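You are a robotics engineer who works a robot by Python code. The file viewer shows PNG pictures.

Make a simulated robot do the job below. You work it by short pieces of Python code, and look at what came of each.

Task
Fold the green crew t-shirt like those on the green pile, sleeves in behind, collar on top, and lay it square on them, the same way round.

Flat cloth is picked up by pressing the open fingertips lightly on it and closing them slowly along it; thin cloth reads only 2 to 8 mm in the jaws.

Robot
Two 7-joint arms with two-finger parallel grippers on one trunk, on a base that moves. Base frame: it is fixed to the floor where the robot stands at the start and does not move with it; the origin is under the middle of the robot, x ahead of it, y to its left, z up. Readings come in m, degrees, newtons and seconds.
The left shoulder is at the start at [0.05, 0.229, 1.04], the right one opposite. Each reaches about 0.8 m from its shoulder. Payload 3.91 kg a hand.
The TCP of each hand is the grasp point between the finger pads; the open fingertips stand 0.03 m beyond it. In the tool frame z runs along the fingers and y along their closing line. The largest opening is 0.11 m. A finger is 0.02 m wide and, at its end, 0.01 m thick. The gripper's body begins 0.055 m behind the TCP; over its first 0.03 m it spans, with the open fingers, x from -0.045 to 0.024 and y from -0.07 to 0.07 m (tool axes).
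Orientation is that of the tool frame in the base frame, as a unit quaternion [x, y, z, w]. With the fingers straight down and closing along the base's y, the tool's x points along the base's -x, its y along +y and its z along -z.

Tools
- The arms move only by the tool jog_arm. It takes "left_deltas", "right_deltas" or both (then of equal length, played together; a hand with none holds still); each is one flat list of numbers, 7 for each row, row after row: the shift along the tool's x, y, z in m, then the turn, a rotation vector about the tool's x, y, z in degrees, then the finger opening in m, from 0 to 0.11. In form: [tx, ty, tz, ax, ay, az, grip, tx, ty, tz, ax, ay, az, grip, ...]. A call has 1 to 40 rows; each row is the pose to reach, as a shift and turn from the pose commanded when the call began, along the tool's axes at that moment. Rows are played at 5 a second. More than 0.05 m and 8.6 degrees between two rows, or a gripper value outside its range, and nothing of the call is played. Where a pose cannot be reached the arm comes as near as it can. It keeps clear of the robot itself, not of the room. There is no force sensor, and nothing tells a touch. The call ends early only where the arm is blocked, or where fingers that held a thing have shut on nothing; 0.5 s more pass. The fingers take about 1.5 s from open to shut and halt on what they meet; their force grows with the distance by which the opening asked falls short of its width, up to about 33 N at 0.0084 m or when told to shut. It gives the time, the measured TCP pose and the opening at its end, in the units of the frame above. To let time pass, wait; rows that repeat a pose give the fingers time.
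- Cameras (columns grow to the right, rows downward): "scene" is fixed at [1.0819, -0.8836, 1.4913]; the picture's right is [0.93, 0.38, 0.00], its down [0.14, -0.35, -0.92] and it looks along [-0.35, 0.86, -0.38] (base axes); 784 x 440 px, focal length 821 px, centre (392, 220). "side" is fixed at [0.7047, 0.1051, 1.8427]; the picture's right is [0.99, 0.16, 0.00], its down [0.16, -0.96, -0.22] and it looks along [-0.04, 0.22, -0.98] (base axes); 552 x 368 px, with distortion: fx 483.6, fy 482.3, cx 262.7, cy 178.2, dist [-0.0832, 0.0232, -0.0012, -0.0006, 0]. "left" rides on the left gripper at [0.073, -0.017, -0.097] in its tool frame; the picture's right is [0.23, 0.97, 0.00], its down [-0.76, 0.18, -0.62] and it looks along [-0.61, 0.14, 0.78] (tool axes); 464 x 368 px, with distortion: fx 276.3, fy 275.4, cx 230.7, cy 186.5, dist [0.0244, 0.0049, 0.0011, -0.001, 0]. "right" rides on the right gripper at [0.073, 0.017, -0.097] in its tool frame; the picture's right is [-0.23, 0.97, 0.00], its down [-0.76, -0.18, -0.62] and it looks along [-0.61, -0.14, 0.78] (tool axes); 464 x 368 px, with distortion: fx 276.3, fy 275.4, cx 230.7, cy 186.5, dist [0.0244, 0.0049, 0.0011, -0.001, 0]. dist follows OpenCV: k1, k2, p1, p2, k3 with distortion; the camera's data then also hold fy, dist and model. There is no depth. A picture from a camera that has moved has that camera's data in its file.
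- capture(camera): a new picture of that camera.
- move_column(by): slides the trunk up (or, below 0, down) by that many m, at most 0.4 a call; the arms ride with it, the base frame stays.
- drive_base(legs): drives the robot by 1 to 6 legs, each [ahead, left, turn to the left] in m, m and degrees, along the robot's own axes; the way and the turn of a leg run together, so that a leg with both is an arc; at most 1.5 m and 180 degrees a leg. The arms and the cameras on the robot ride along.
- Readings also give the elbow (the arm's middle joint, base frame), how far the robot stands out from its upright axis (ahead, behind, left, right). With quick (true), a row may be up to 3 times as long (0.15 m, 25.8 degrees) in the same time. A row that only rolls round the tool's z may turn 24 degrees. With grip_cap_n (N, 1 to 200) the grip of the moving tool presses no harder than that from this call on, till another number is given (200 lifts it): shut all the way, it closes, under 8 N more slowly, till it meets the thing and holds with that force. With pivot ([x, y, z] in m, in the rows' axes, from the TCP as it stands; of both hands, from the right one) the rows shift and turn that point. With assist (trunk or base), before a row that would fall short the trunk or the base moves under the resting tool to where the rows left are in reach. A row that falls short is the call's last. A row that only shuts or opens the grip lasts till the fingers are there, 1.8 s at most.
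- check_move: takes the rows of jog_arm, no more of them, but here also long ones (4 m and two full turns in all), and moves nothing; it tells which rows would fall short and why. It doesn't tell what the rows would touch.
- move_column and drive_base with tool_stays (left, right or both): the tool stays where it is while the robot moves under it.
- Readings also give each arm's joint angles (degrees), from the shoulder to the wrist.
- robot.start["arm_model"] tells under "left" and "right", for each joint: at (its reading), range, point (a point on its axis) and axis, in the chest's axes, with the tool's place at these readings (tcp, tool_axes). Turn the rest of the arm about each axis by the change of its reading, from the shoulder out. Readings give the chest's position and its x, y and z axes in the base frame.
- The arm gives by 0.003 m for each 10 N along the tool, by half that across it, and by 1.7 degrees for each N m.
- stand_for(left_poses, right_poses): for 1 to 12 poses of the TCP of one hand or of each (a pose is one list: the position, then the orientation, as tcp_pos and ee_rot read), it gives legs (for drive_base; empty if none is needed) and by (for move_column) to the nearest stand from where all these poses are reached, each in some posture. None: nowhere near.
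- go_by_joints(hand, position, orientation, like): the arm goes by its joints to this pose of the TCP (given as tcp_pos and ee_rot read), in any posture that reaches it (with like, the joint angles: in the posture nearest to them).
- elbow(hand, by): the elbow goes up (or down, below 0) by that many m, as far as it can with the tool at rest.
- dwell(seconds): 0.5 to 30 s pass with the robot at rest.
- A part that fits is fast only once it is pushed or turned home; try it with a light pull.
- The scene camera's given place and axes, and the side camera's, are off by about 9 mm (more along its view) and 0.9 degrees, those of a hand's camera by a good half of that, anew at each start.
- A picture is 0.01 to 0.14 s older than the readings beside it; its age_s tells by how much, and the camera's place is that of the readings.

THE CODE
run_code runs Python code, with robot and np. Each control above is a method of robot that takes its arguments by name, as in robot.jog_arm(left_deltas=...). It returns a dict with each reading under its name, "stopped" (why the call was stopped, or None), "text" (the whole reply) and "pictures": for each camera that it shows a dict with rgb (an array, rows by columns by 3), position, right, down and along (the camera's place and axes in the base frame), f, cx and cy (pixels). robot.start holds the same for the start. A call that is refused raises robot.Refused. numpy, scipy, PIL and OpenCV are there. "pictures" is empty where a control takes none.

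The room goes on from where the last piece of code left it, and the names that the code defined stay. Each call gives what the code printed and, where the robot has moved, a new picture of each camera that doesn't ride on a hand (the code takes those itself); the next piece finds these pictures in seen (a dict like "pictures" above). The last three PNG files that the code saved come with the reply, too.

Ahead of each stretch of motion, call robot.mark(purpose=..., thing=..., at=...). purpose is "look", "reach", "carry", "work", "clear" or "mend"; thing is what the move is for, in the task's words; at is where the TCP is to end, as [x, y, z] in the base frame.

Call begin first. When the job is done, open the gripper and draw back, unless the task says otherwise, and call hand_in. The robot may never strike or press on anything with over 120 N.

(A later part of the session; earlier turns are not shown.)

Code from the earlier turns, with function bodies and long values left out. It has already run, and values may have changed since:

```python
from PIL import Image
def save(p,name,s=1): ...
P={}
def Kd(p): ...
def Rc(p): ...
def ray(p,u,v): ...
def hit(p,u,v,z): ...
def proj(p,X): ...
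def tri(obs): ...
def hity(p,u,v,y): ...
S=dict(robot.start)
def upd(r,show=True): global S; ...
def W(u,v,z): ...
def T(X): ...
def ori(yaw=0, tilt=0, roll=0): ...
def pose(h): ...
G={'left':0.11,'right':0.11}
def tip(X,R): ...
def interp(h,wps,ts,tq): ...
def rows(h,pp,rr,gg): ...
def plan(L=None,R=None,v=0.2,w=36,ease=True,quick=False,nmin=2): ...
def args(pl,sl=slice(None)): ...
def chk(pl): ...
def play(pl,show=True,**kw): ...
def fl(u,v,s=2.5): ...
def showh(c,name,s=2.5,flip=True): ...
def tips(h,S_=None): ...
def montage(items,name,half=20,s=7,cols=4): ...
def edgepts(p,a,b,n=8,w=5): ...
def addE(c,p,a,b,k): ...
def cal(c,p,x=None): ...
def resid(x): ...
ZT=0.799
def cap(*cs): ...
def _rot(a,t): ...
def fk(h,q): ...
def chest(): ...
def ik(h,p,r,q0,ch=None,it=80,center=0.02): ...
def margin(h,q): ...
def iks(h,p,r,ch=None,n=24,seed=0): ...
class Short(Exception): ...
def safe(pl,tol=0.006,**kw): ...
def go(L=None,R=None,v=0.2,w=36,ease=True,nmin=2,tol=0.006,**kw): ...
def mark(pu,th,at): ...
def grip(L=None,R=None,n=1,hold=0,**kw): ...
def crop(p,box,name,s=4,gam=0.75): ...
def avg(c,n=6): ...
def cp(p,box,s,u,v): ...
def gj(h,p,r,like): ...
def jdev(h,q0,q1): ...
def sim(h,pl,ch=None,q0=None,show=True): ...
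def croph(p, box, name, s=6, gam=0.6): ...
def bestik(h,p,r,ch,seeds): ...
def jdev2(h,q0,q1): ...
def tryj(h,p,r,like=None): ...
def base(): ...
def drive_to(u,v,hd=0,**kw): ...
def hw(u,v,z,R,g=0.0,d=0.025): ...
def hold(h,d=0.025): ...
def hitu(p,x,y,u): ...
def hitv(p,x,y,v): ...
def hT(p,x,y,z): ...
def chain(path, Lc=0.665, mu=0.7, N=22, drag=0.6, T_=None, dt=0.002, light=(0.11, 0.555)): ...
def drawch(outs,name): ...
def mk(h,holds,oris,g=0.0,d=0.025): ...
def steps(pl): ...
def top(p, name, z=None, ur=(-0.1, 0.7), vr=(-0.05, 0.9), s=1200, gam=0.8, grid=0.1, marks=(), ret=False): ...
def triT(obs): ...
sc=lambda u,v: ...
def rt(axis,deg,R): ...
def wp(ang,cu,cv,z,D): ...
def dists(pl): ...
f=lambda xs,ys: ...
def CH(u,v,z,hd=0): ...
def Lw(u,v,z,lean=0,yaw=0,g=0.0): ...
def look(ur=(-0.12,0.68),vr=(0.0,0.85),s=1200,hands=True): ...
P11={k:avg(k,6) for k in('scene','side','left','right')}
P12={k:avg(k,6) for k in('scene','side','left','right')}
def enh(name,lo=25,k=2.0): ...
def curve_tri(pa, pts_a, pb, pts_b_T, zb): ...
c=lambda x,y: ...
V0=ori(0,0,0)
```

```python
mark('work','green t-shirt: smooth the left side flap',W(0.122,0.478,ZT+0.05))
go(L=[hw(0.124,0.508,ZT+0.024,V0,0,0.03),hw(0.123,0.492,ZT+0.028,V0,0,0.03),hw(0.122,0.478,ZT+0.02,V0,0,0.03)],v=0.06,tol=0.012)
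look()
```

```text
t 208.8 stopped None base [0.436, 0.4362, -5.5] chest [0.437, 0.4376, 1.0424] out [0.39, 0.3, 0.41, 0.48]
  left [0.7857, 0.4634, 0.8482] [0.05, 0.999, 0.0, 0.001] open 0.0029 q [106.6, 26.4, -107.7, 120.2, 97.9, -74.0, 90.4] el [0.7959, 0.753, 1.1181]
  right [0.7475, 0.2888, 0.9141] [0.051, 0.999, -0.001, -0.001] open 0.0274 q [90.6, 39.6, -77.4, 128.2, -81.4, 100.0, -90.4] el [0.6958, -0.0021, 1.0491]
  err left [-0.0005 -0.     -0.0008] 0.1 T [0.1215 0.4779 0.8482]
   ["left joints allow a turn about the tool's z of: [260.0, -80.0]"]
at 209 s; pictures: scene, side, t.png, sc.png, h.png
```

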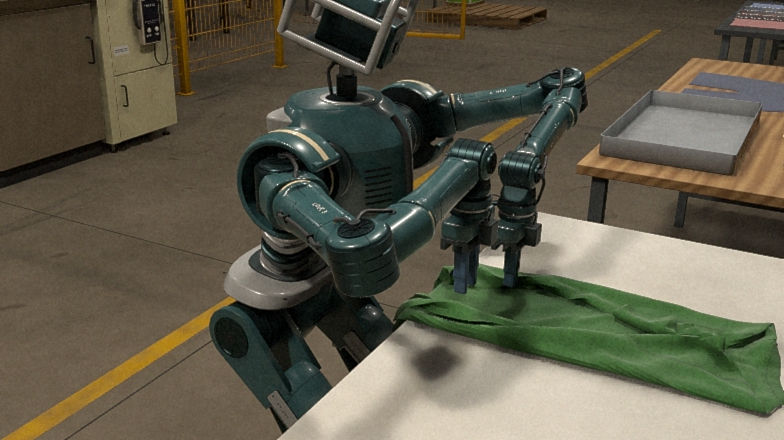

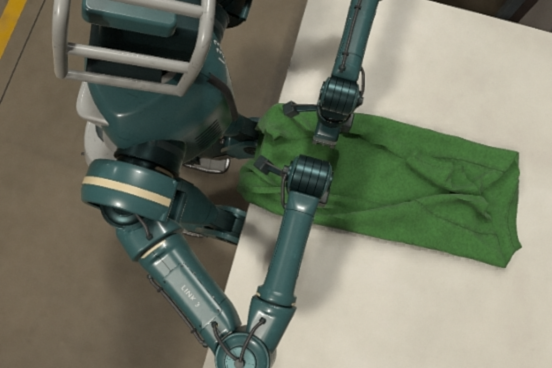

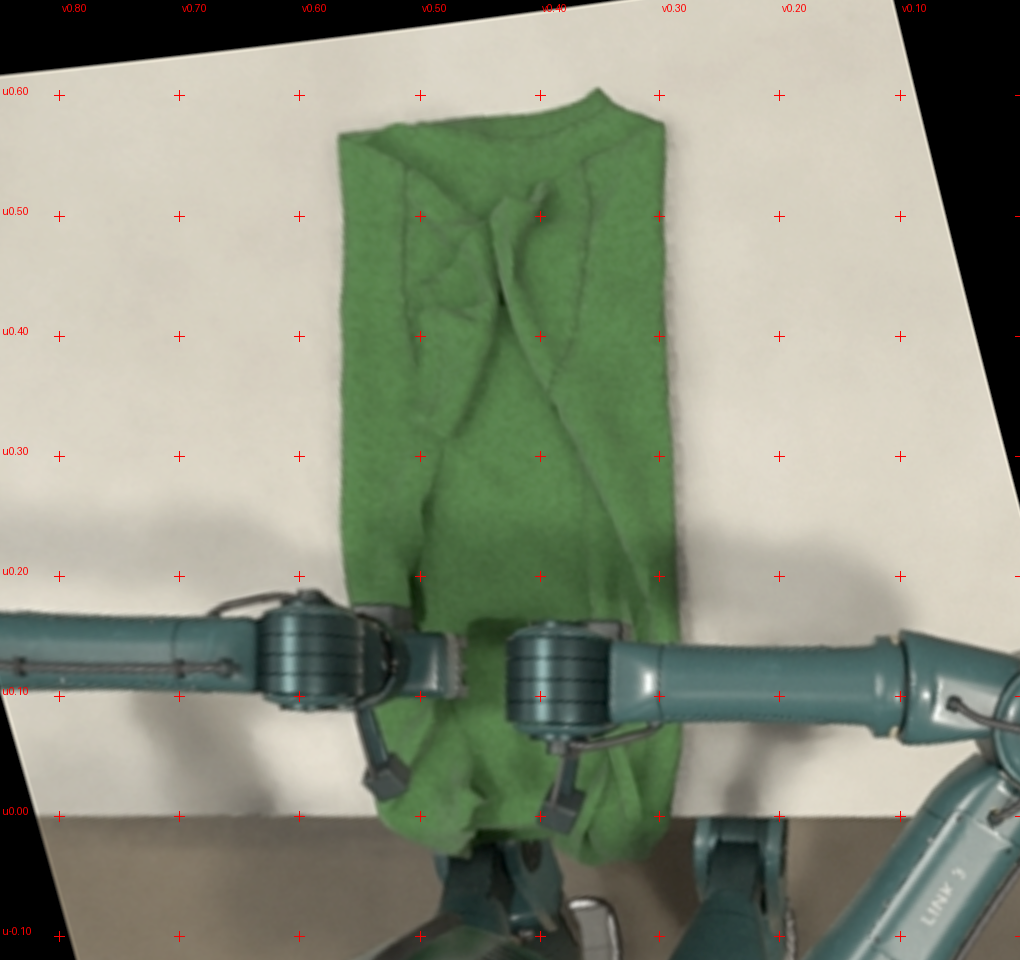

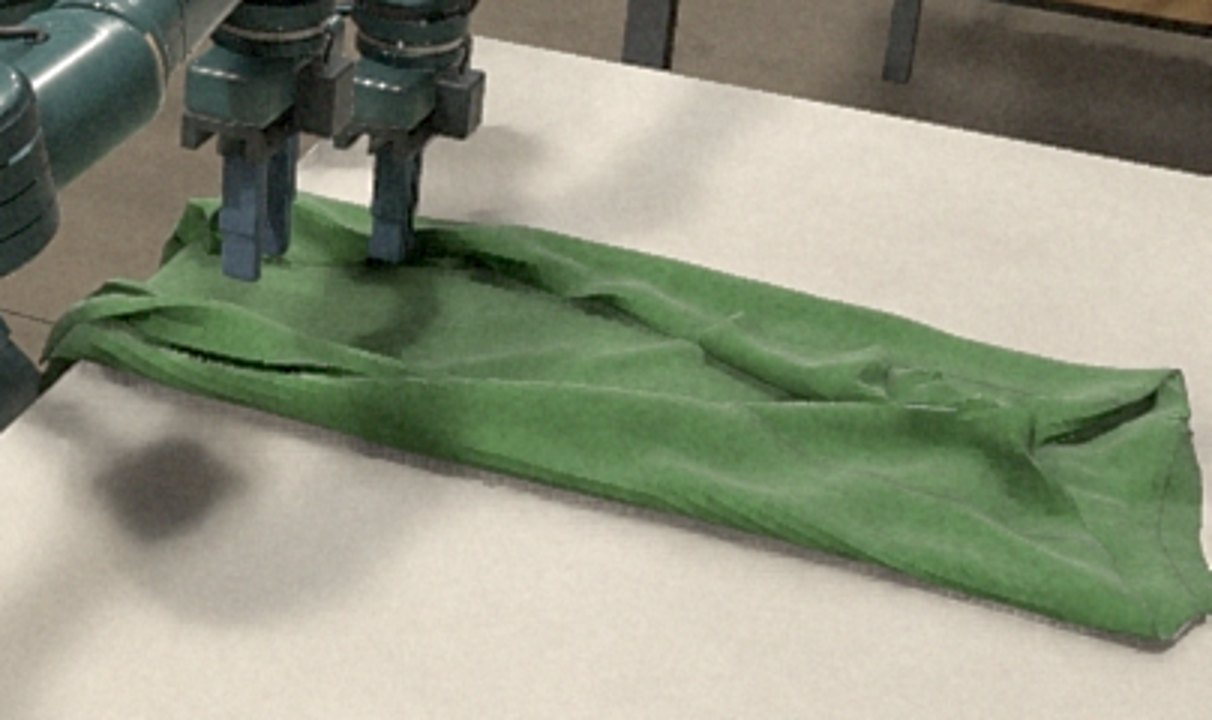

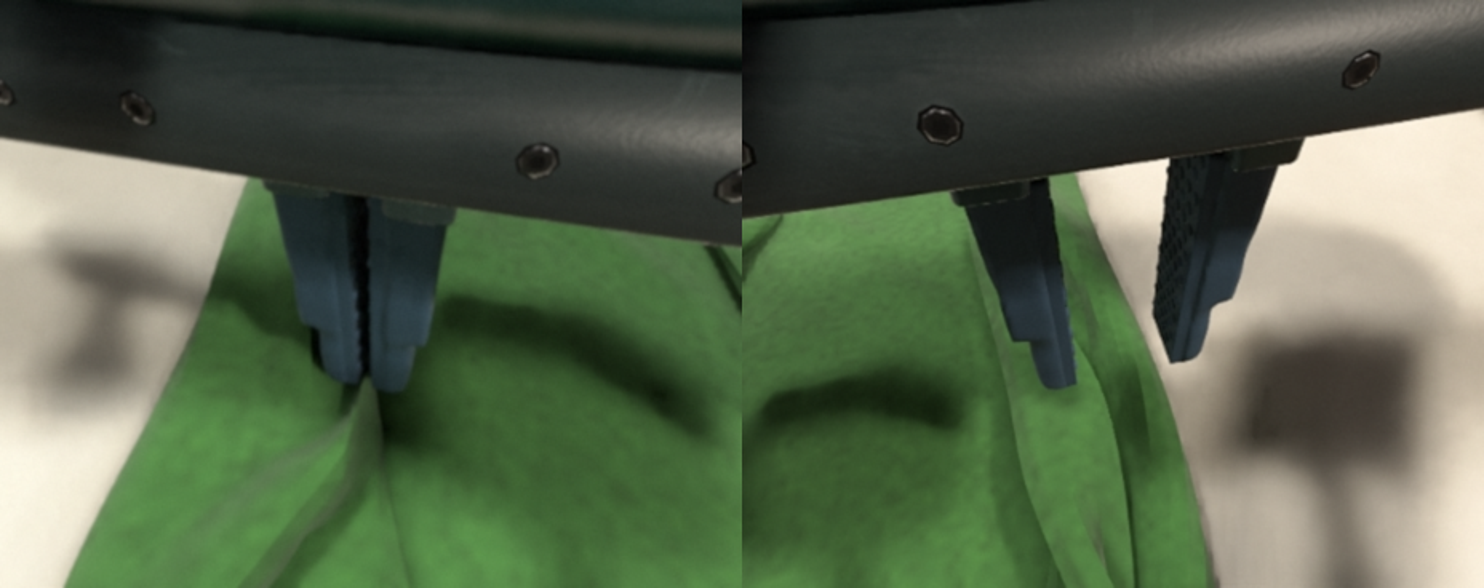

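```python
mark('reach','green t-shirt right side flap',W(0.105,0.332,ZT+0.043))
grip(L=0.02)
go(L=[hw(0.124,0.482,ZT+0.06,V0,0.022,0.03),hw(0.17,0.56,ZT+0.11,ori(-10,8,0),0.03,0.03),hw(0.24,0.62,ZT+0.12,ori(-25,18,0),0.04,0.03)],
   R=[hw(0.102,0.305,ZT+0.08,V0,0.03,0.03),hw(0.104,0.331,ZT+0.05,V0,0.034,0.03),hw(0.105,0.333,ZT+0.012,V0,0.034,0.03)],v=0.13,tol=0.012)
cap('right'); showh('right','r0.png',2)
print(hold('right',0.03)-[0,0,ZT])
```

```text
grip 0.0202 0.0274 None 209.7
t 212.2 stopped None base [0.436, 0.4362, -5.5] chest [0.4371, 0.4375, 1.0432] out [0.48, 0.3, 0.54, 0.44]
  left [0.9104, 0.5982, 0.9473] [0.26, 0.953, -0.041, 0.15] open 0.04 q [112.2, 56.1, -100.5, 114.9, 94.6, -77.3, 34.0] el [0.7097, 0.8879, 1.111]
  right [0.7551, 0.3203, 0.8411] [0.049, 0.999, 0.001, 0.001] open 0.0331 q [82.8, 33.8, -85.3, 125.9, -94.5, 94.0, -88.4] el [0.714, 0.0232, 1.011]
  err left [ 0.0006  0.0005 -0.0002] 0.2 T [0.2321 0.6245 0.9473]
  err right [ 0.0003 -0.0006  0.0001] 0.2 T [0.1053 0.3325 0.8411]
   ["left joints allow a turn about the tool's z of: [200.0, -140.0]", "right joints allow a turn about the tool's z of: [260.0, -80.0]"]
[0.1054 0.3325 0.0121]
at 212 s; pictures: scene, side, r0.png
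```

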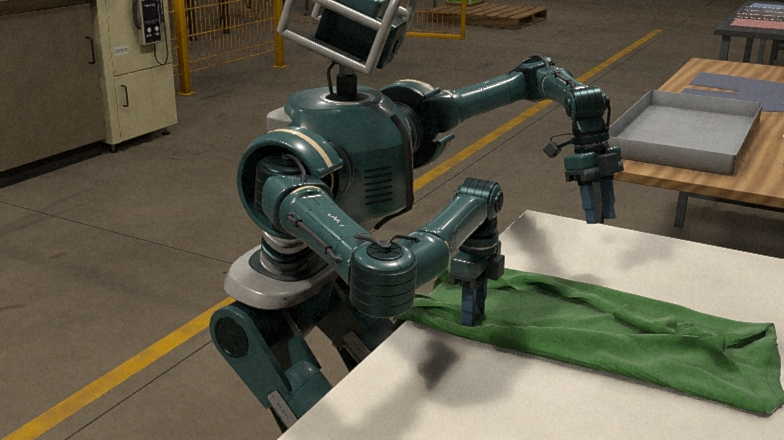

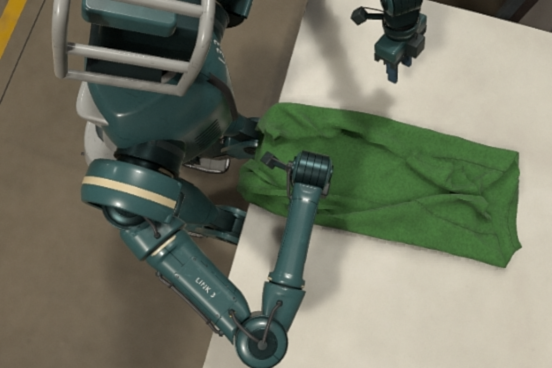

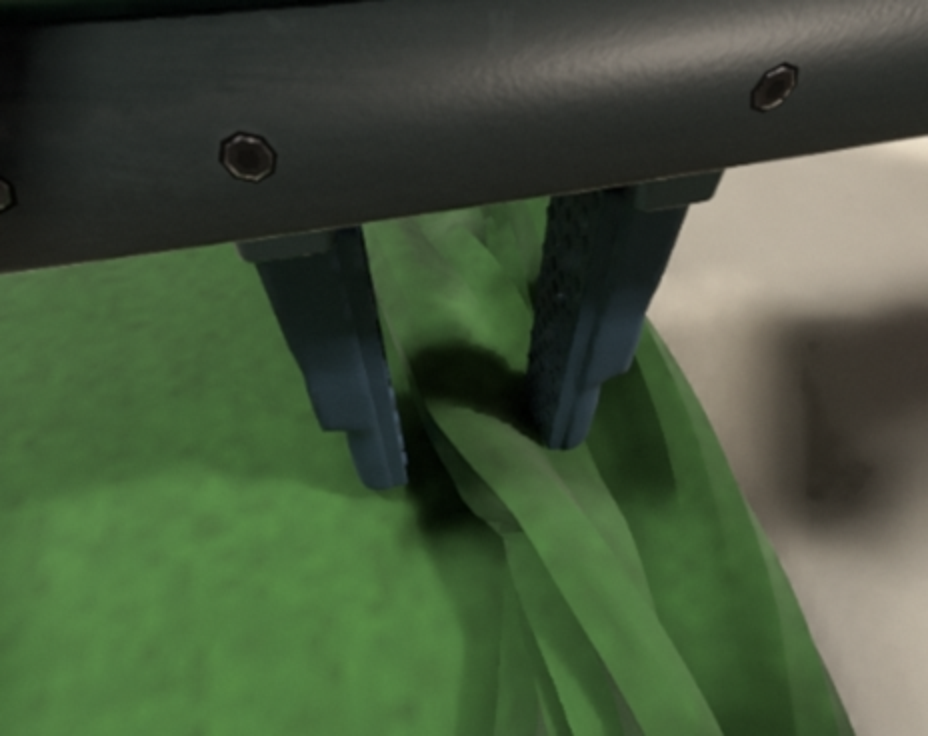

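```python
grip(R=0.0)
cap('right'); showh('right','r0.png',2)
if S['right_opening']>0.0015:
    mark('work','green t-shirt: smooth the right side flap',W(0.108,0.37,ZT+0.05))
    go(R=[hw(0.106,0.338,ZT+0.028,V0,0,0.03),hw(0.107,0.355,ZT+0.031,V0,0,0.03),hw(0.108,0.37,ZT+0.022,V0,0,0.03)],v=0.06,tol=0.012)
    look()
```

```text
grip 0.04 0.0032 None 212.9
t 214.5 stopped None base [0.436, 0.4362, -5.5] chest [0.437, 0.4375, 1.0432] out [0.48, 0.3, 0.54, 0.4]
  left [0.9102, 0.598, 0.9475] [0.26, 0.953, -0.04, 0.15] open 0.04 q [112.3, 56.0, -100.5, 114.9, 94.6, -77.3, 34.2] el [0.7097, 0.8879, 1.111]
  right [0.7615, 0.3577, 0.8498] [0.049, 0.999, 0.001, 0.001] open 0.0032 q [83.9, 26.0, -84.7, 121.3, -93.4, 95.0, -85.3] el [0.737, 0.0591, 1.0139]
  err right [-0.      0.0003 -0.0012] 0.2 T [0.108  0.3703 0.8498]
   ["right joints allow a turn about the tool's z of: [260.0, -80.0]"]
at 215 s; pictures: scene, side, t.png, sc.png, h.png
```

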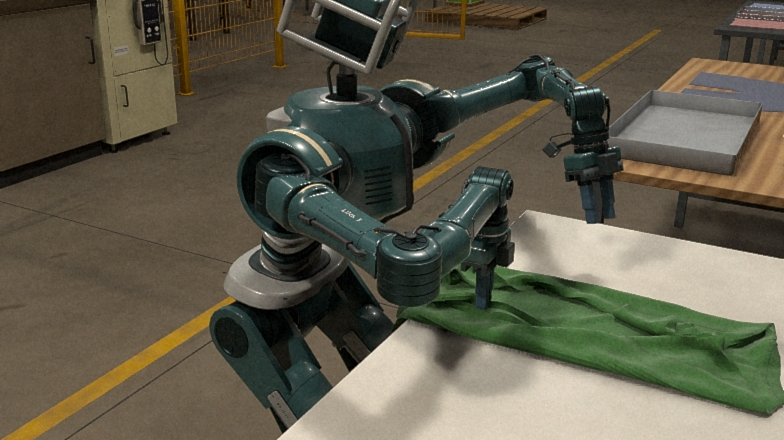

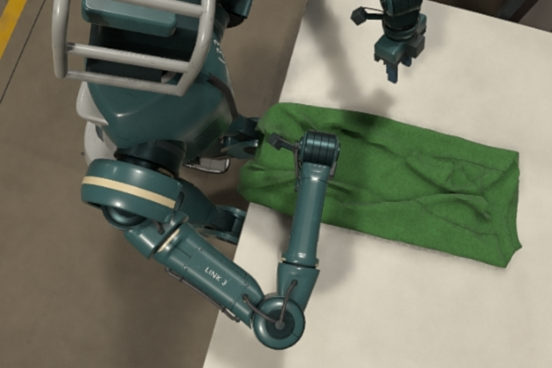

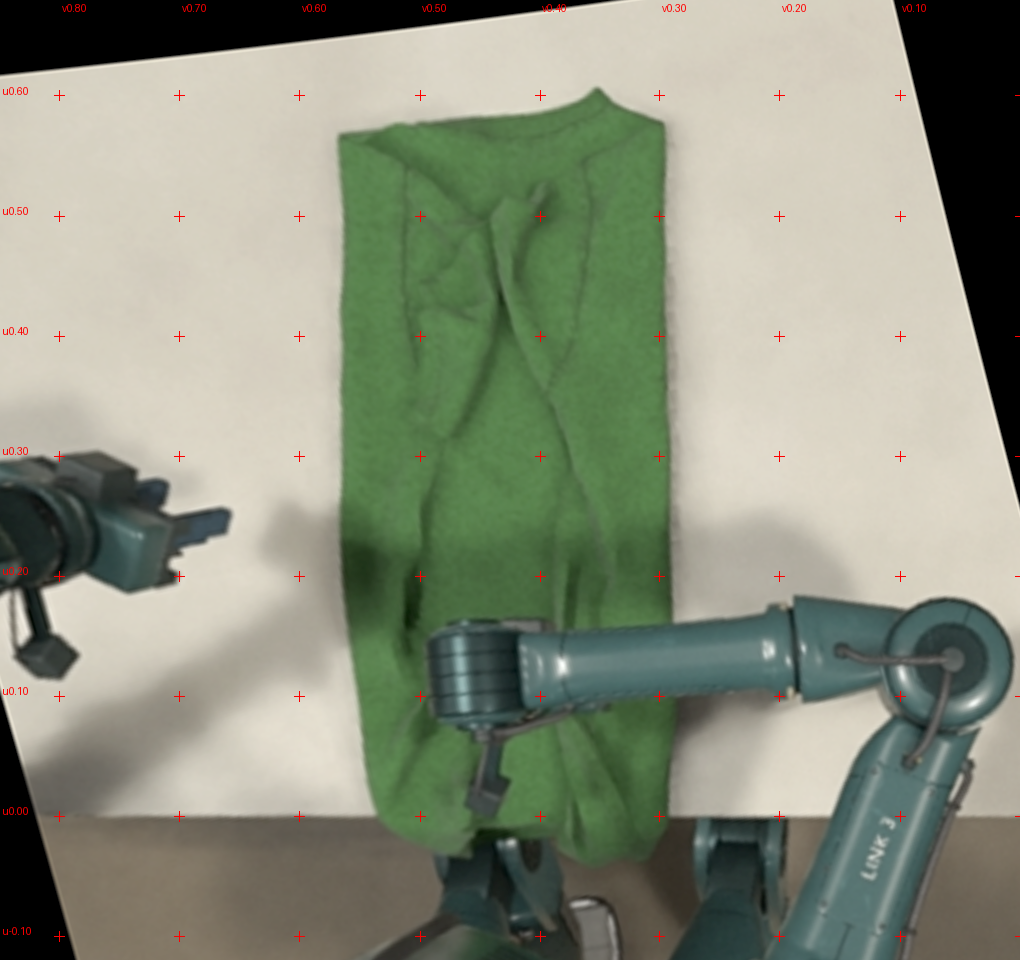

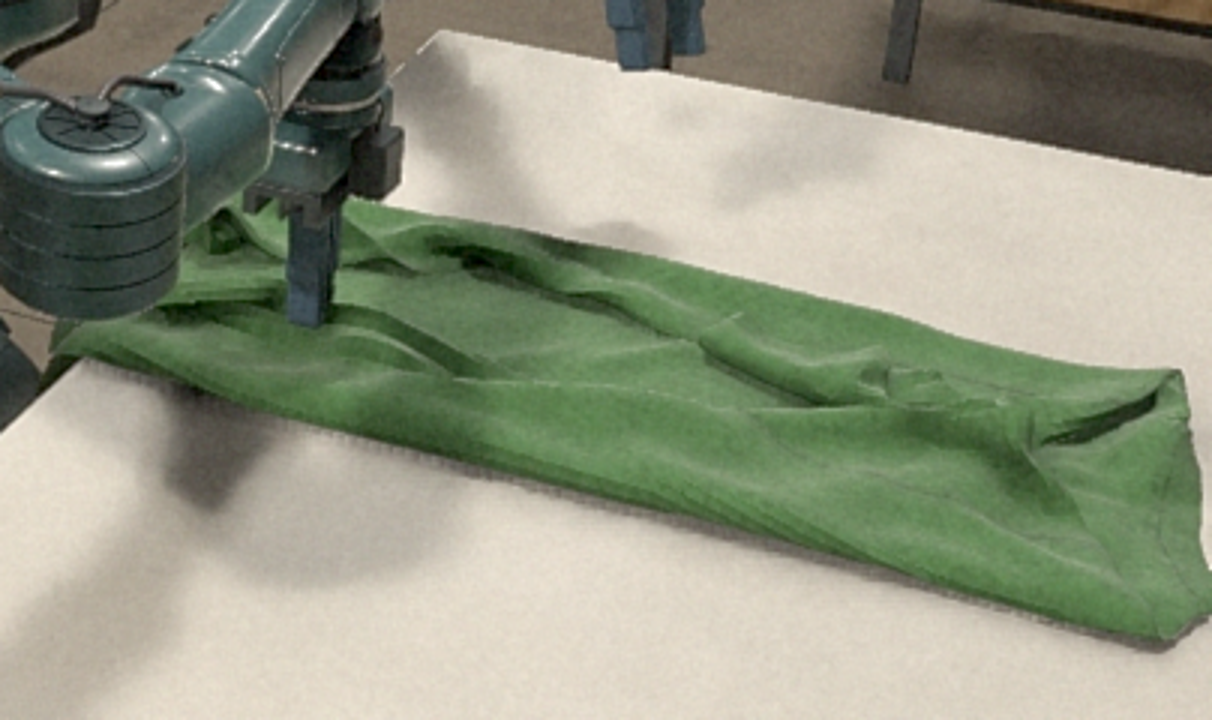

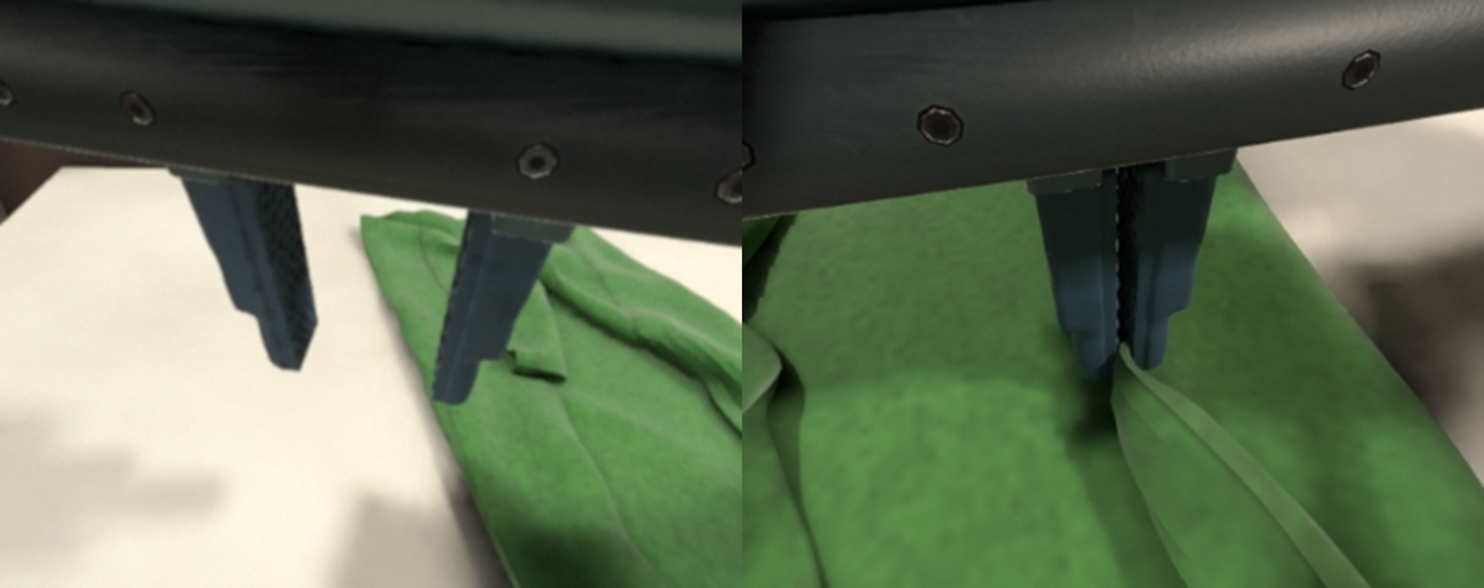

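```python
p=P11['scene']
print('pelvis front',T(hitv(p,347,262,0.417)) if False else None)
for px in[(347,262),(335,290),(412,205),(413,150),(375,300),(395,335)]:
    print(px,hitv(p,*px,0.417), hitv(p,*px,0.33))
print('hem low',hitv(P12['scene'],393,330.5,0.31),hitv(P12['scene'],394,320,0.31))
ql=S['left_joint angles']; qr=S['right_joint angles']
for bu,cz in((-0.223,1.043),(-0.2,1.043),(-0.185,1.043),(-0.2,0.98)):
  for yaw,tilt in((25,44),(35,44),(45,44)):
    ch=CH(bu,0.417,cz); out=[]
    for h,q0,(u,v),sg in(('left',ql,(0.553,0.549),-1),('right',qr,(0.561,0.306),1)):
        R=ori(sg*yaw,tilt,0); p_,_,_=hw(u,v,ZT+0.009,R,d=0.03)
        q,e,a,el=ik(h,p_,R,q0,ch,it=120); out.append('%s m%.0f e%.0f q=%s elz%.2f'%(h[0],margin(h,q),e*1000,q.round(0),el[2]))
    print(bu,cz,yaw,tilt,' | '.join(out))
crop(P11['scene'],(190,80,470,440),'a.png',3)
```

```text
pelvis front None
(347, 262) [-0.1901  0.417   0.8158] [-0.1381  0.33    0.8629]
(335, 290) [-0.218  0.417  0.748] [-0.164   0.33    0.7998]
(412, 205) [-0.0532  0.417   0.9612] [-0.0108  0.33    0.9981]
(413, 150) [-0.0544  0.417   1.0646] [-0.0119  0.33    1.0943]
(375, 300) [-0.127   0.417   0.7493] [-0.0794  0.33    0.801 ]
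(395, 335) [-0.0817  0.417   0.6846] [-0.0373  0.33    0.7408]
hem low [-0.0312  0.31    0.7617] [-0.0297  0.31    0.7833]
-0.223 1.043 25 44 l m33 e0 q=[ 75.  13. -64.  35.  69. -47.  -8.] elz0.97 | r m1 e0 q=[  82.    8.  -86.   27.  -90.   40. -171.] elz1.00
-0.223 1.043 35 44 l m21 e0 q=[ 76.   8. -56.  23.  77. -50. -33.] elz0.98 | r m1 e3 q=[  80.    3.  -68.   14.  -88.   47. -171.] elz1.00
-0.223 1.043 45 44 l m18 e17 q=[ 77.   9. -55.  20.  86. -55. -48.] elz0.98 | r m1 e21 q=[  78.    7.  -62.   19.  -88.   52. -171.] elz0.99
-0.2 1.043 25 44 l m42 e0 q=[ 73.  19. -66.  50.  65. -48.   2.] elz0.96 | r m1 e0 q=[  84.   16.  -95.   44.  -93.   38. -171.] elz1.01
-0.2 1.043 35 44 l m40 e0 q=[ 72.  17. -61.  42.  75. -51. -20.] elz0.96 | r m1 e0 q=[  79.   15.  -79.   37.  -90.   44. -171.] elz0.99
-0.2 1.043 45 44 l m28 e0 q=[ 74.  13. -52.  30.  81. -56. -42.] elz0.97 | r m1 e1 q=[  78.    9.  -63.   23.  -89.   53. -171.] elz0.99
-0.185 1.043 25 44 l m46 e0 q=[ 72.  23. -67.  57.  63. -49.   7.] elz0.96 | r m4 e0 q=[  85.   20.  -97.   52.  -97.   37. -168.] elz1.02
-0.185 1.043 35 44 l m44 e0 q=[ 71.  21. -63.  51.  73. -51. -14.] elz0.96 | r m1 e0 q=[  80.   20.  -84.   46.  -90.   42. -171.] elz0.99
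-0.185 1.043 45 44 l m39 e0 q=[ 71.  18. -55.  41.  80. -56. -35.] elz0.96 | r m1 e1 q=[  76.   16.  -67.   36.  -90.   51. -171.] elz0.98
-0.2 0.98 25 44 l m43 e0 q=[ 79.  20. -67.  52.  67. -54.   4.] elz0.93 | r m1 e0 q=[  90.   18.  -92.   47.  -93.   44. -171.] elz0.98
-0.2 0.98 35 44 l m42 e0 q=[ 78.  19. -62.  45.  76. -56. -16.] elz0.93 | r m1 e0 q=[  85.   17.  -79.   40.  -90.   50. -171.] elz0.96
-0.2 0.98 45 44 l m32 e0 q=[ 79.  15. -55.  34.  82. -61. -36.] elz0.93 | r m1 e1 q=[  83.   11.  -65.   28.  -89.   58. -171.] elz0.95
at 215 s; pictures: a.png
```

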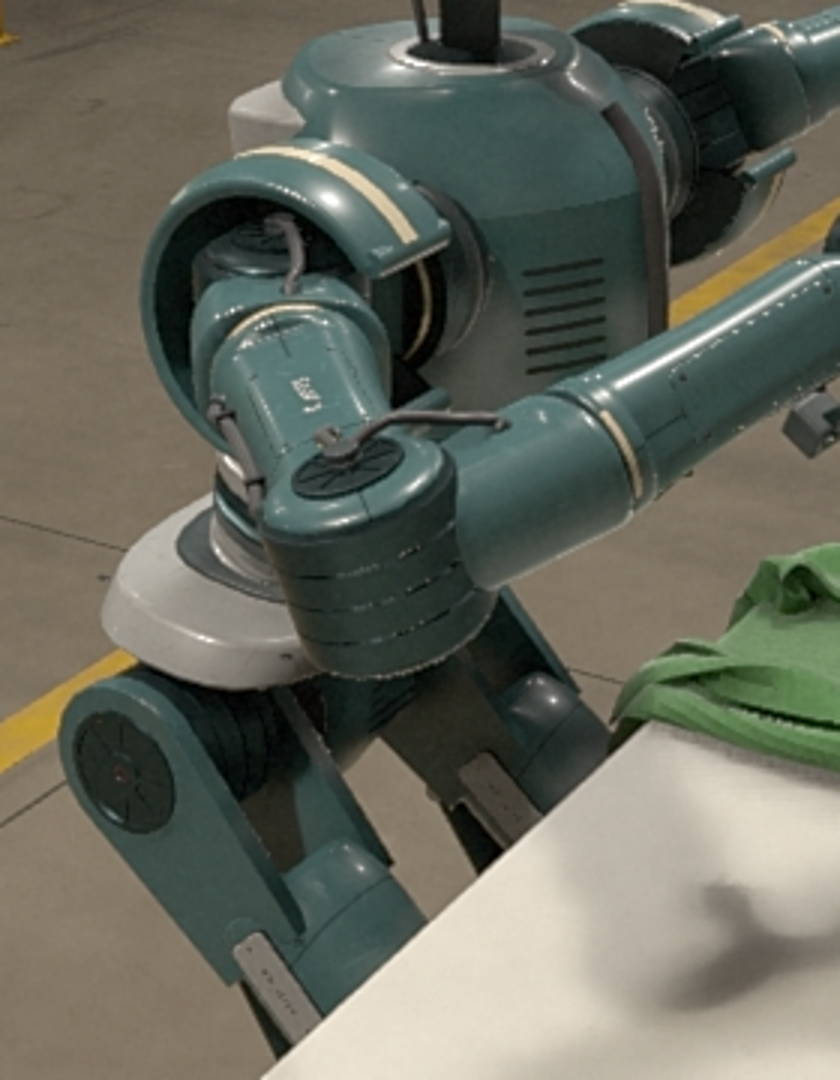

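```python
RLs=ori(-35,44,0); RRs=ori(35,50,180)
L=[hw(0.27,0.615,ZT+0.12,ori(-26,20,0),0.042,0.03),hw(0.36,0.60,ZT+0.115,ori(-29,28,0),0.042,0.03),hw(0.45,0.575,ZT+0.09,ori(-32,37,0),0.042,0.03),hw(0.515,0.555,ZT+0.055,RLs,0.042,0.03)]
R=[hw(0.11,0.365,ZT+0.07,ori(0,0,5),0.024,0.03),hw(0.24,0.31,ZT+0.12,ori(10,15,65),0.035,0.03),hw(0.40,0.29,ZT+0.11,ori(22,33,130),0.042,0.03),hw(0.525,0.298,ZT+0.055,RRs,0.042,0.03)]
G0=G['right']; G['right']=0.02
pl=plan(L,R,v=0.2,w=55,quick=True); G['right']=G0
print(len(pl['left'][0])); chk(pl); sim('right',pl);sim('left',pl);
```

```text
16
check 16 rows: every row is in reach
0 [ 94.  27. -89. 121. -86.  90. -83.] 0.0 0.0 [0.74 0.06 1.06]
4 [110.  36. -96. 115. -82.  83. -60.] 0.0 0.0 [0.69 0.02 1.13]
8 [103.  39. -94.  98. -94.  73. -34.] 0.0 0.0 [0.69 0.   1.1 ]
12 [ 90.  33. -86.  74. -99.  54. -12.] 0.0 0.0 [0.72 0.03 1.04]
15 [ 81.  25. -80.  54. -93.  40. -10.] 0.0 0.0 [0.74 0.06 1.  ]
0 [108.  55. -96. 113.  93. -78.  33.] 0.0 0.0 [0.72 0.88 1.1 ]
4 [ 97.  48. -86.  98.  86. -74.  23.] 0.0 0.0 [0.75 0.86 1.07]
8 [ 89.  41. -80.  83.  81. -67.  13.] 0.0 0.0 [0.78 0.82 1.04]
12 [ 81.  31. -73.  65.  78. -58.  -1.] 0.0 0.0 [0.8  0.77 1.01]
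15 [ 77.  24. -67.  53.  78. -53. -12.] 0.0 0.0 [0.8  0.74 0.99]
at 215 s; pictures: scene, side
```

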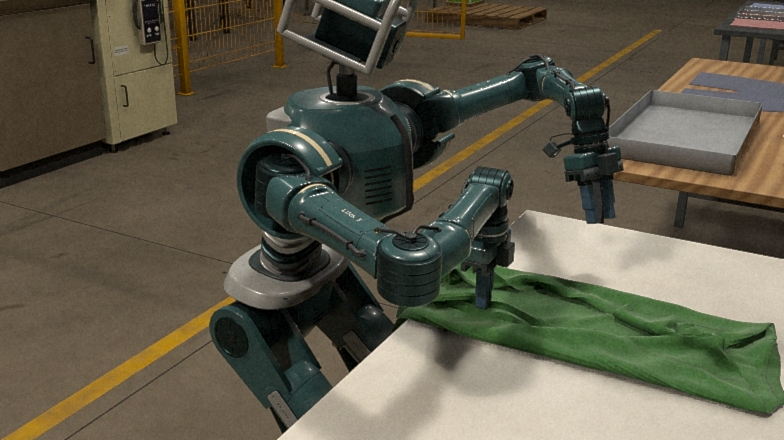

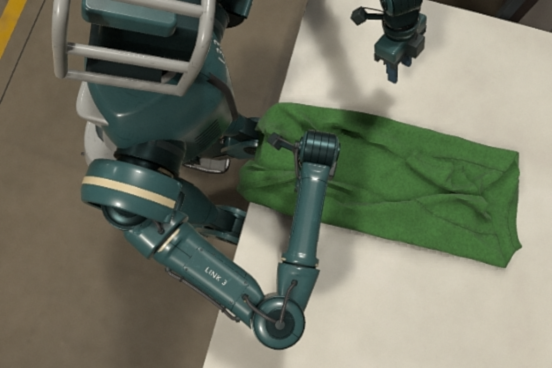

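```python
mark('reach','green t-shirt shoulder corners',W(0.545,0.56,ZT+0.03))
grip(R=0.02)
pl=plan(L,R,v=0.2,w=55,quick=True)
safe(pl,tol=0.012,quick=True)
drive_to(-0.192,0.42,0)
print(hold('left',0.03)-[0,0,ZT],hold('right',0.03)-[0,0,ZT])
cap('left','right','side','scene')
top(P['left'],'a.png',ZT+0.008,(0.48,0.66),(0.46,0.64),s=4500,gam=0.9,grid=0.02)
top(P['right'],'b.png',ZT+0.008,(0.48,0.66),(0.22,0.40),s=4500,gam=0.9,grid=0.02)
a=np.hstack([P['left']['rgb'][::-1,::-1],P['right']['rgb']]); Image.fromarray(a).resize((1484,588),Image.BICUBIC).save('h.png')
```

```text
grip 0.04 0.0202 None 215.1
t 219.0 stopped None base [0.4359, 0.4362, -5.5] chest [0.437, 0.4375, 1.0434] out [0.77, 0.3, 0.41, 0.4]
  left [1.169, 0.5136, 0.8758] [0.323, 0.868, -0.133, 0.352] open 0.0428 q [87.3, 25.7, -91.2, 53.0, 97.7, -43.1, -11.5] el [0.8069, 0.7471, 1.0289]
  right [1.1491, 0.2314, 0.8715] [0.878, 0.227, 0.407, -0.109] open 0.0418 q [73.4, 22.5, -62.9, 53.3, -104.9, 47.6, -12.2] el [0.7358, 0.075, 0.968]
  err left [-0.0001 -0.0008  0.0002] 0.3 T [0.4979 0.5661 0.8758]
  err right [-0.0001 -0.0015 -0.0018] 0.4 T [0.5062 0.2834 0.8715]
   ["left joints allow a turn about the tool's z of: [160.0, -190.0]", "right joints allow a turn about the tool's z of: [190.0, -160.0]"]
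t 220.1 stopped None base [0.4636, 0.436, -5.9] chest [0.4674, 0.4371, 1.0432] out [0.77, 0.3, 0.41, 0.4]
  left [1.1992, 0.5128, 0.8751] [0.323, 0.868, -0.133, 0.352] open 0.0428 q [87.3, 25.6, -91.3, 53.0, 97.6, -43.0, -11.4] el [0.838, 0.7469, 1.0291]
  right [1.1796, 0.2315, 0.8715] [0.878, 0.228, 0.406, -0.109] open 0.0418 q [73.4, 22.5, -63.0, 53.4, -104.9, 47.6, -12.2] el [0.7659, 0.0742, 0.968]
base now (array([-0.1926,  0.42  ,  1.0432]), np.float64(0.00800443420122536))
[0.5451 0.5562 0.0546] [0.5553 0.2997 0.0531]
at 220 s; pictures: scene, side, a.png, b.png, h.png
```

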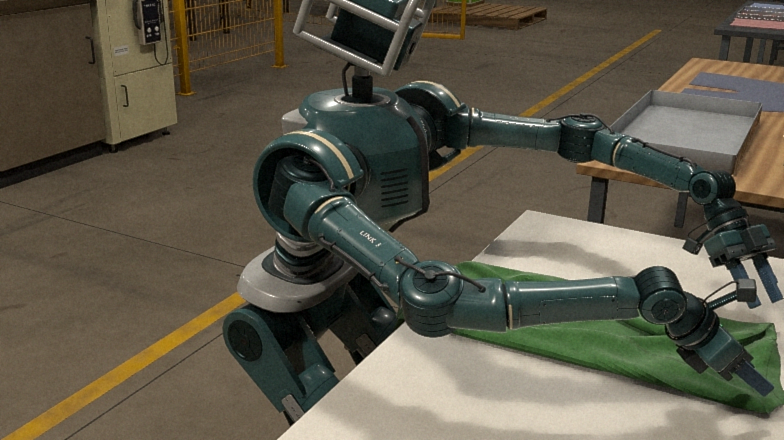

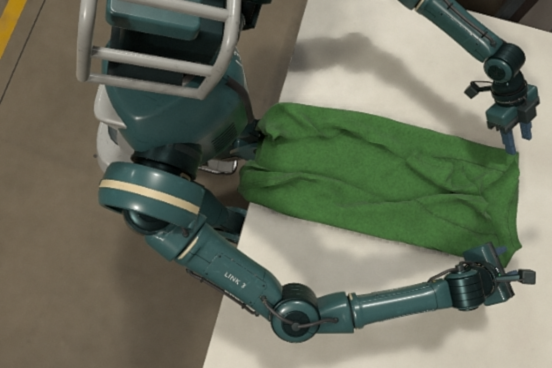

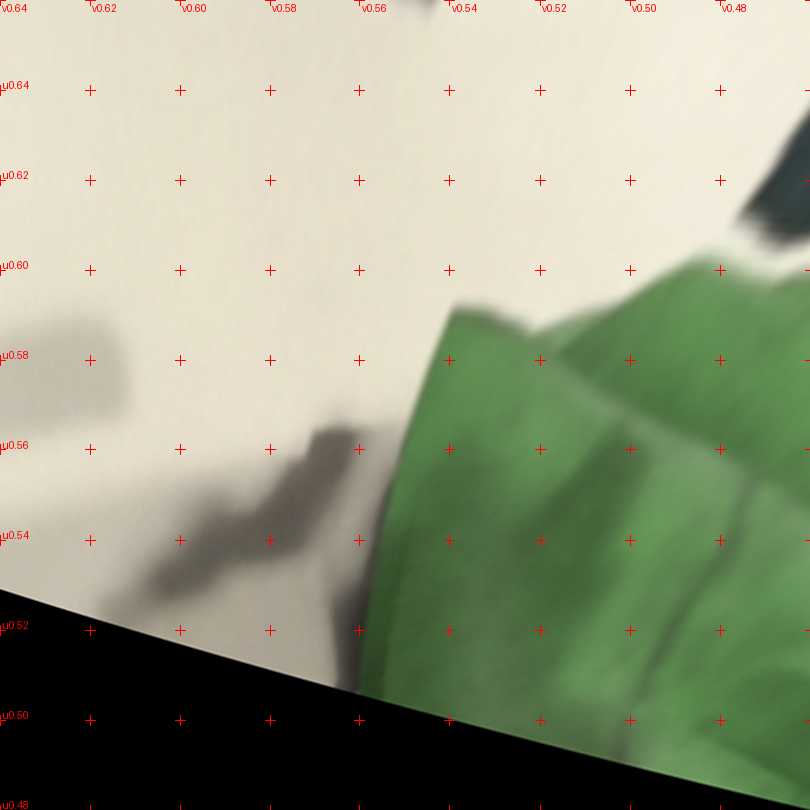

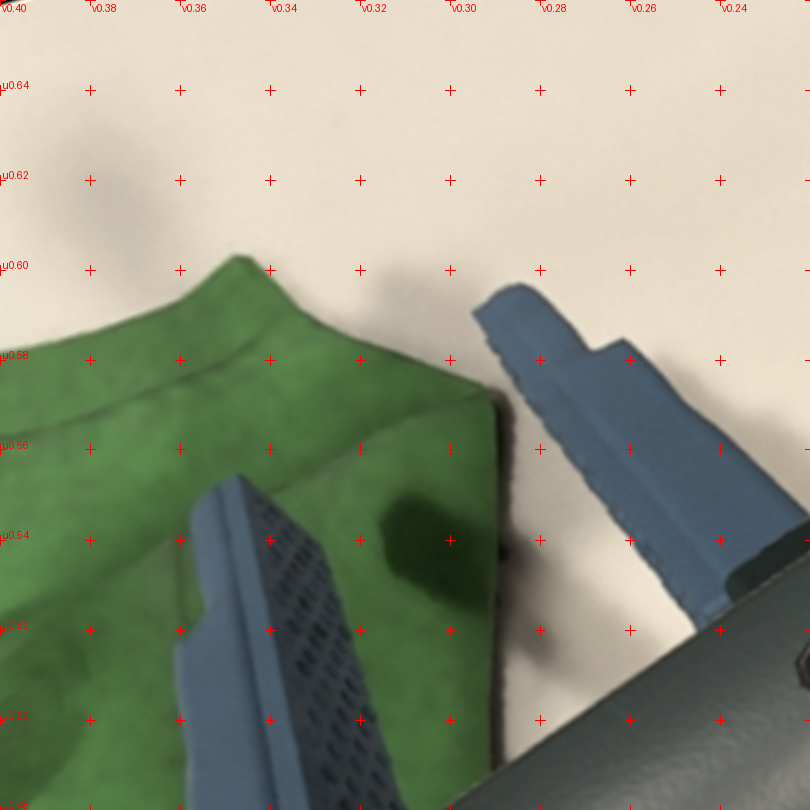

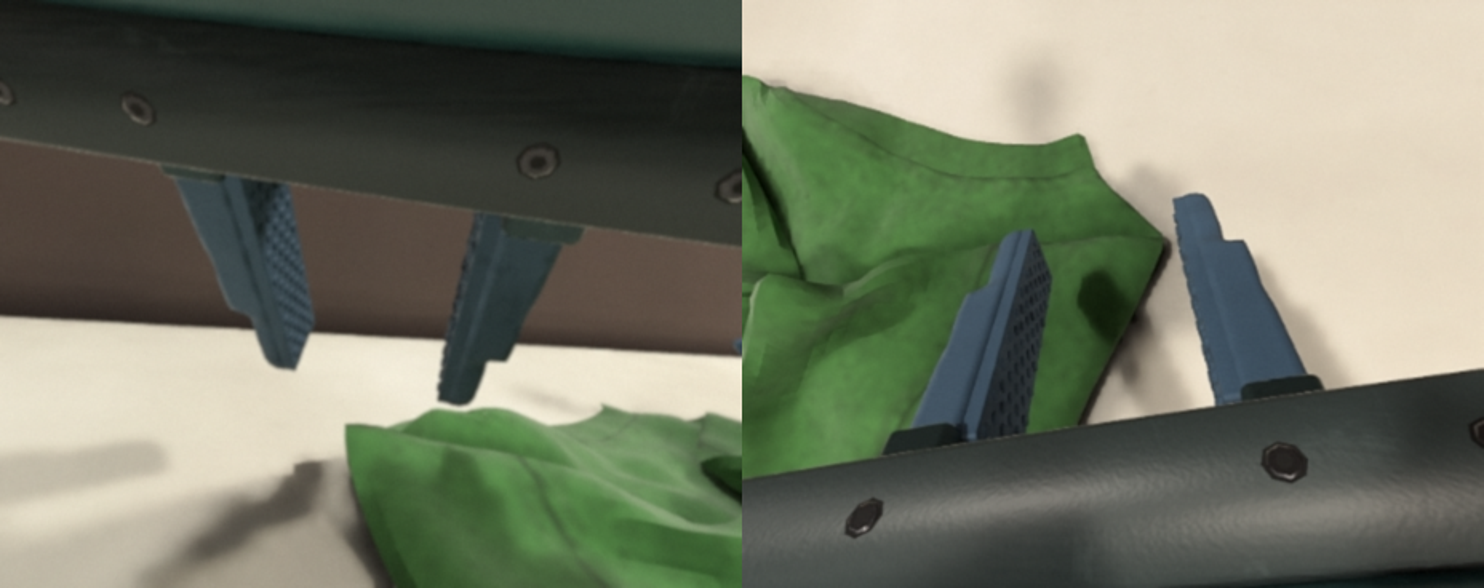

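```python
pxs=proj(P11['side'],W(0.568,0.567,ZT+0.01)); print(pxs)
pxs=np.ravel(pxs)[:2]
for z in(0.01,0.015,0.02,0.025,0.03):
    print(z,hT(P['left'],246.3,101.6,ZT+z).round(4),hT(P11['side'],*pxs,ZT+z).round(4),hT(P11['scene'],380+1178/3-.5,200+369/3-.5,ZT+z).round(4))
```

```text
[[518.2257 152.2208]]
0.01 [0.5872 0.5406 0.809 ] [0.568 0.567 0.809] [0.5619 0.5854 0.809 ]
0.015 [0.5776 0.5453 0.814 ] [0.5656 0.5648 0.814 ] [0.5618 0.575  0.814 ]
0.02 [0.568  0.5501 0.819 ] [0.5633 0.5626 0.819 ] [0.5617 0.5646 0.819 ]
0.025 [0.5584 0.5548 0.824 ] [0.5609 0.5604 0.824 ] [0.5617 0.5542 0.824 ]
0.03 [0.5487 0.5596 0.829 ] [0.5586 0.5582 0.829 ] [0.5616 0.5438 0.829 ]
at 220 s; pictures: none, as the robot has not moved
```

```python
mark('reach','green t-shirt shoulder corners',W(0.541,0.553,ZT+0.033))
go(L=[hw(0.555,0.544,ZT+0.036,RLs,0.042,0.03),hw(0.556,0.5425,ZT+0.011,RLs,0.042,0.03)],R=[hw(0.567,0.304,ZT+0.035,RRs,0.042,0.03),hw(0.568,0.3045,ZT+0.0095,RRs,0.042,0.03)],v=0.05,tol=0.012)
print(hold('left',0.03)-[0,0,ZT],hold('right',0.03)-[0,0,ZT])
cap('left','right')
def hh(name='h.png',fl_=(True,False)):
    a=np.hstack([P[c]['rgb'][::-1,::-1] if f else P[c]['rgb'] for c,f in zip(('left','right'),fl_)]); Image.fromarray(a).resize((1670,662),Image.BICUBIC).save(name)
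hh()
```

```text
t 221.5 stopped None base [0.4638, 0.436, -5.9] chest [0.4665, 0.4372, 1.0434] out [0.78, 0.3, 0.38, 0.38]
  left [1.2085, 0.4979, 0.8349] [0.323, 0.868, -0.132, 0.352] open 0.0428 q [82.5, 20.3, -89.5, 45.0, 97.7, -40.5, -15.9] el [0.8431, 0.719, 1.0048]
  right [1.1923, 0.2349, 0.8311] [0.875, 0.228, 0.413, -0.106] open 0.0418 q [70.9, 18.0, -62.4, 44.7, -103.0, 42.5, -19.5] el [0.7719, 0.0971, 0.954]
  err left [-0.0002  0.      0.0033] 0.2 T [0.5387 0.5545 0.8349]
  err right [-0.0003 -0.0001  0.0033] 0.5 T [0.5489 0.2912 0.8311]
   ["left joints allow a turn about the tool's z of: [150.0, -190.0]", "right joints allow a turn about the tool's z of: [200.0, -150.0]"]
[0.5558 0.5424 0.0144] [0.5679 0.3043 0.013 ]
at 221 s; pictures: scene, side, h.png
```

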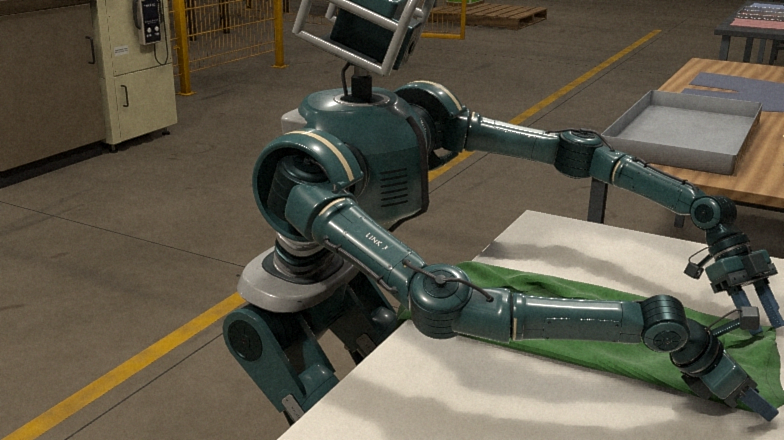

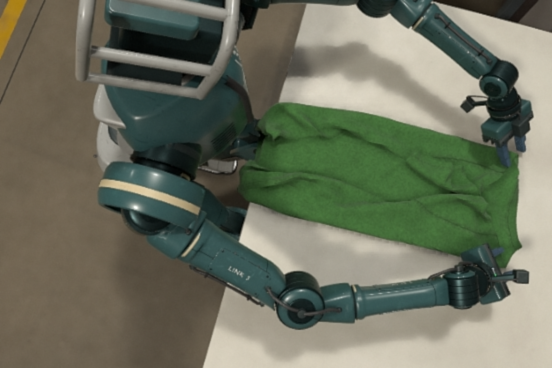

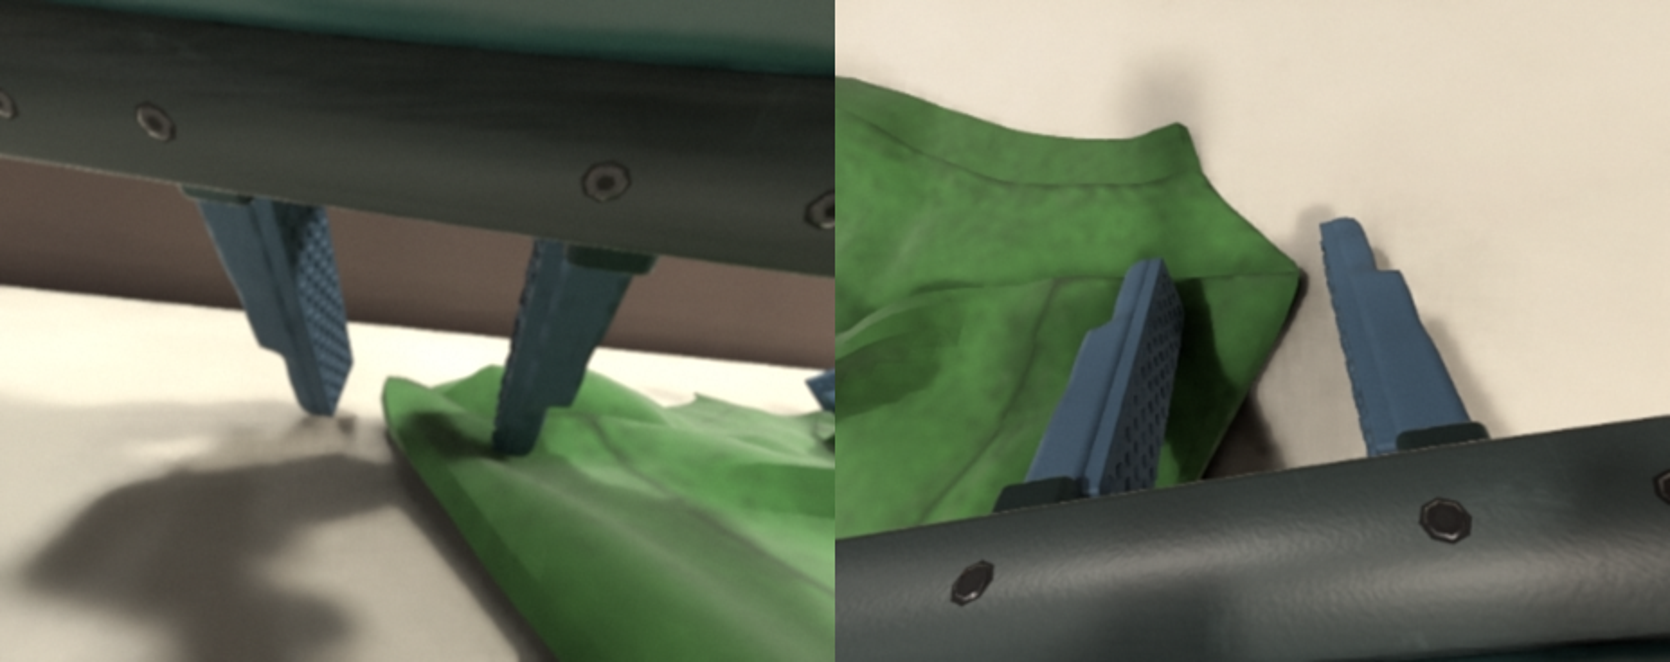

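```python
grip(L=0.0,R=0.0,n=1)
print(hold('left',0.03)-[0,0,ZT],hold('right',0.03)-[0,0,ZT])
cap('left','right','side'); hh()
top(P['side'],'t.png',ZT+0.01,(-0.12,0.68),(0.1,0.75))
```

```text
grip 0.0032 0.0022 None 222.4
[0.5556 0.542  0.0146] [0.5674 0.3051 0.0131]
at 223 s; pictures: scene, side, h.png, t.png
```

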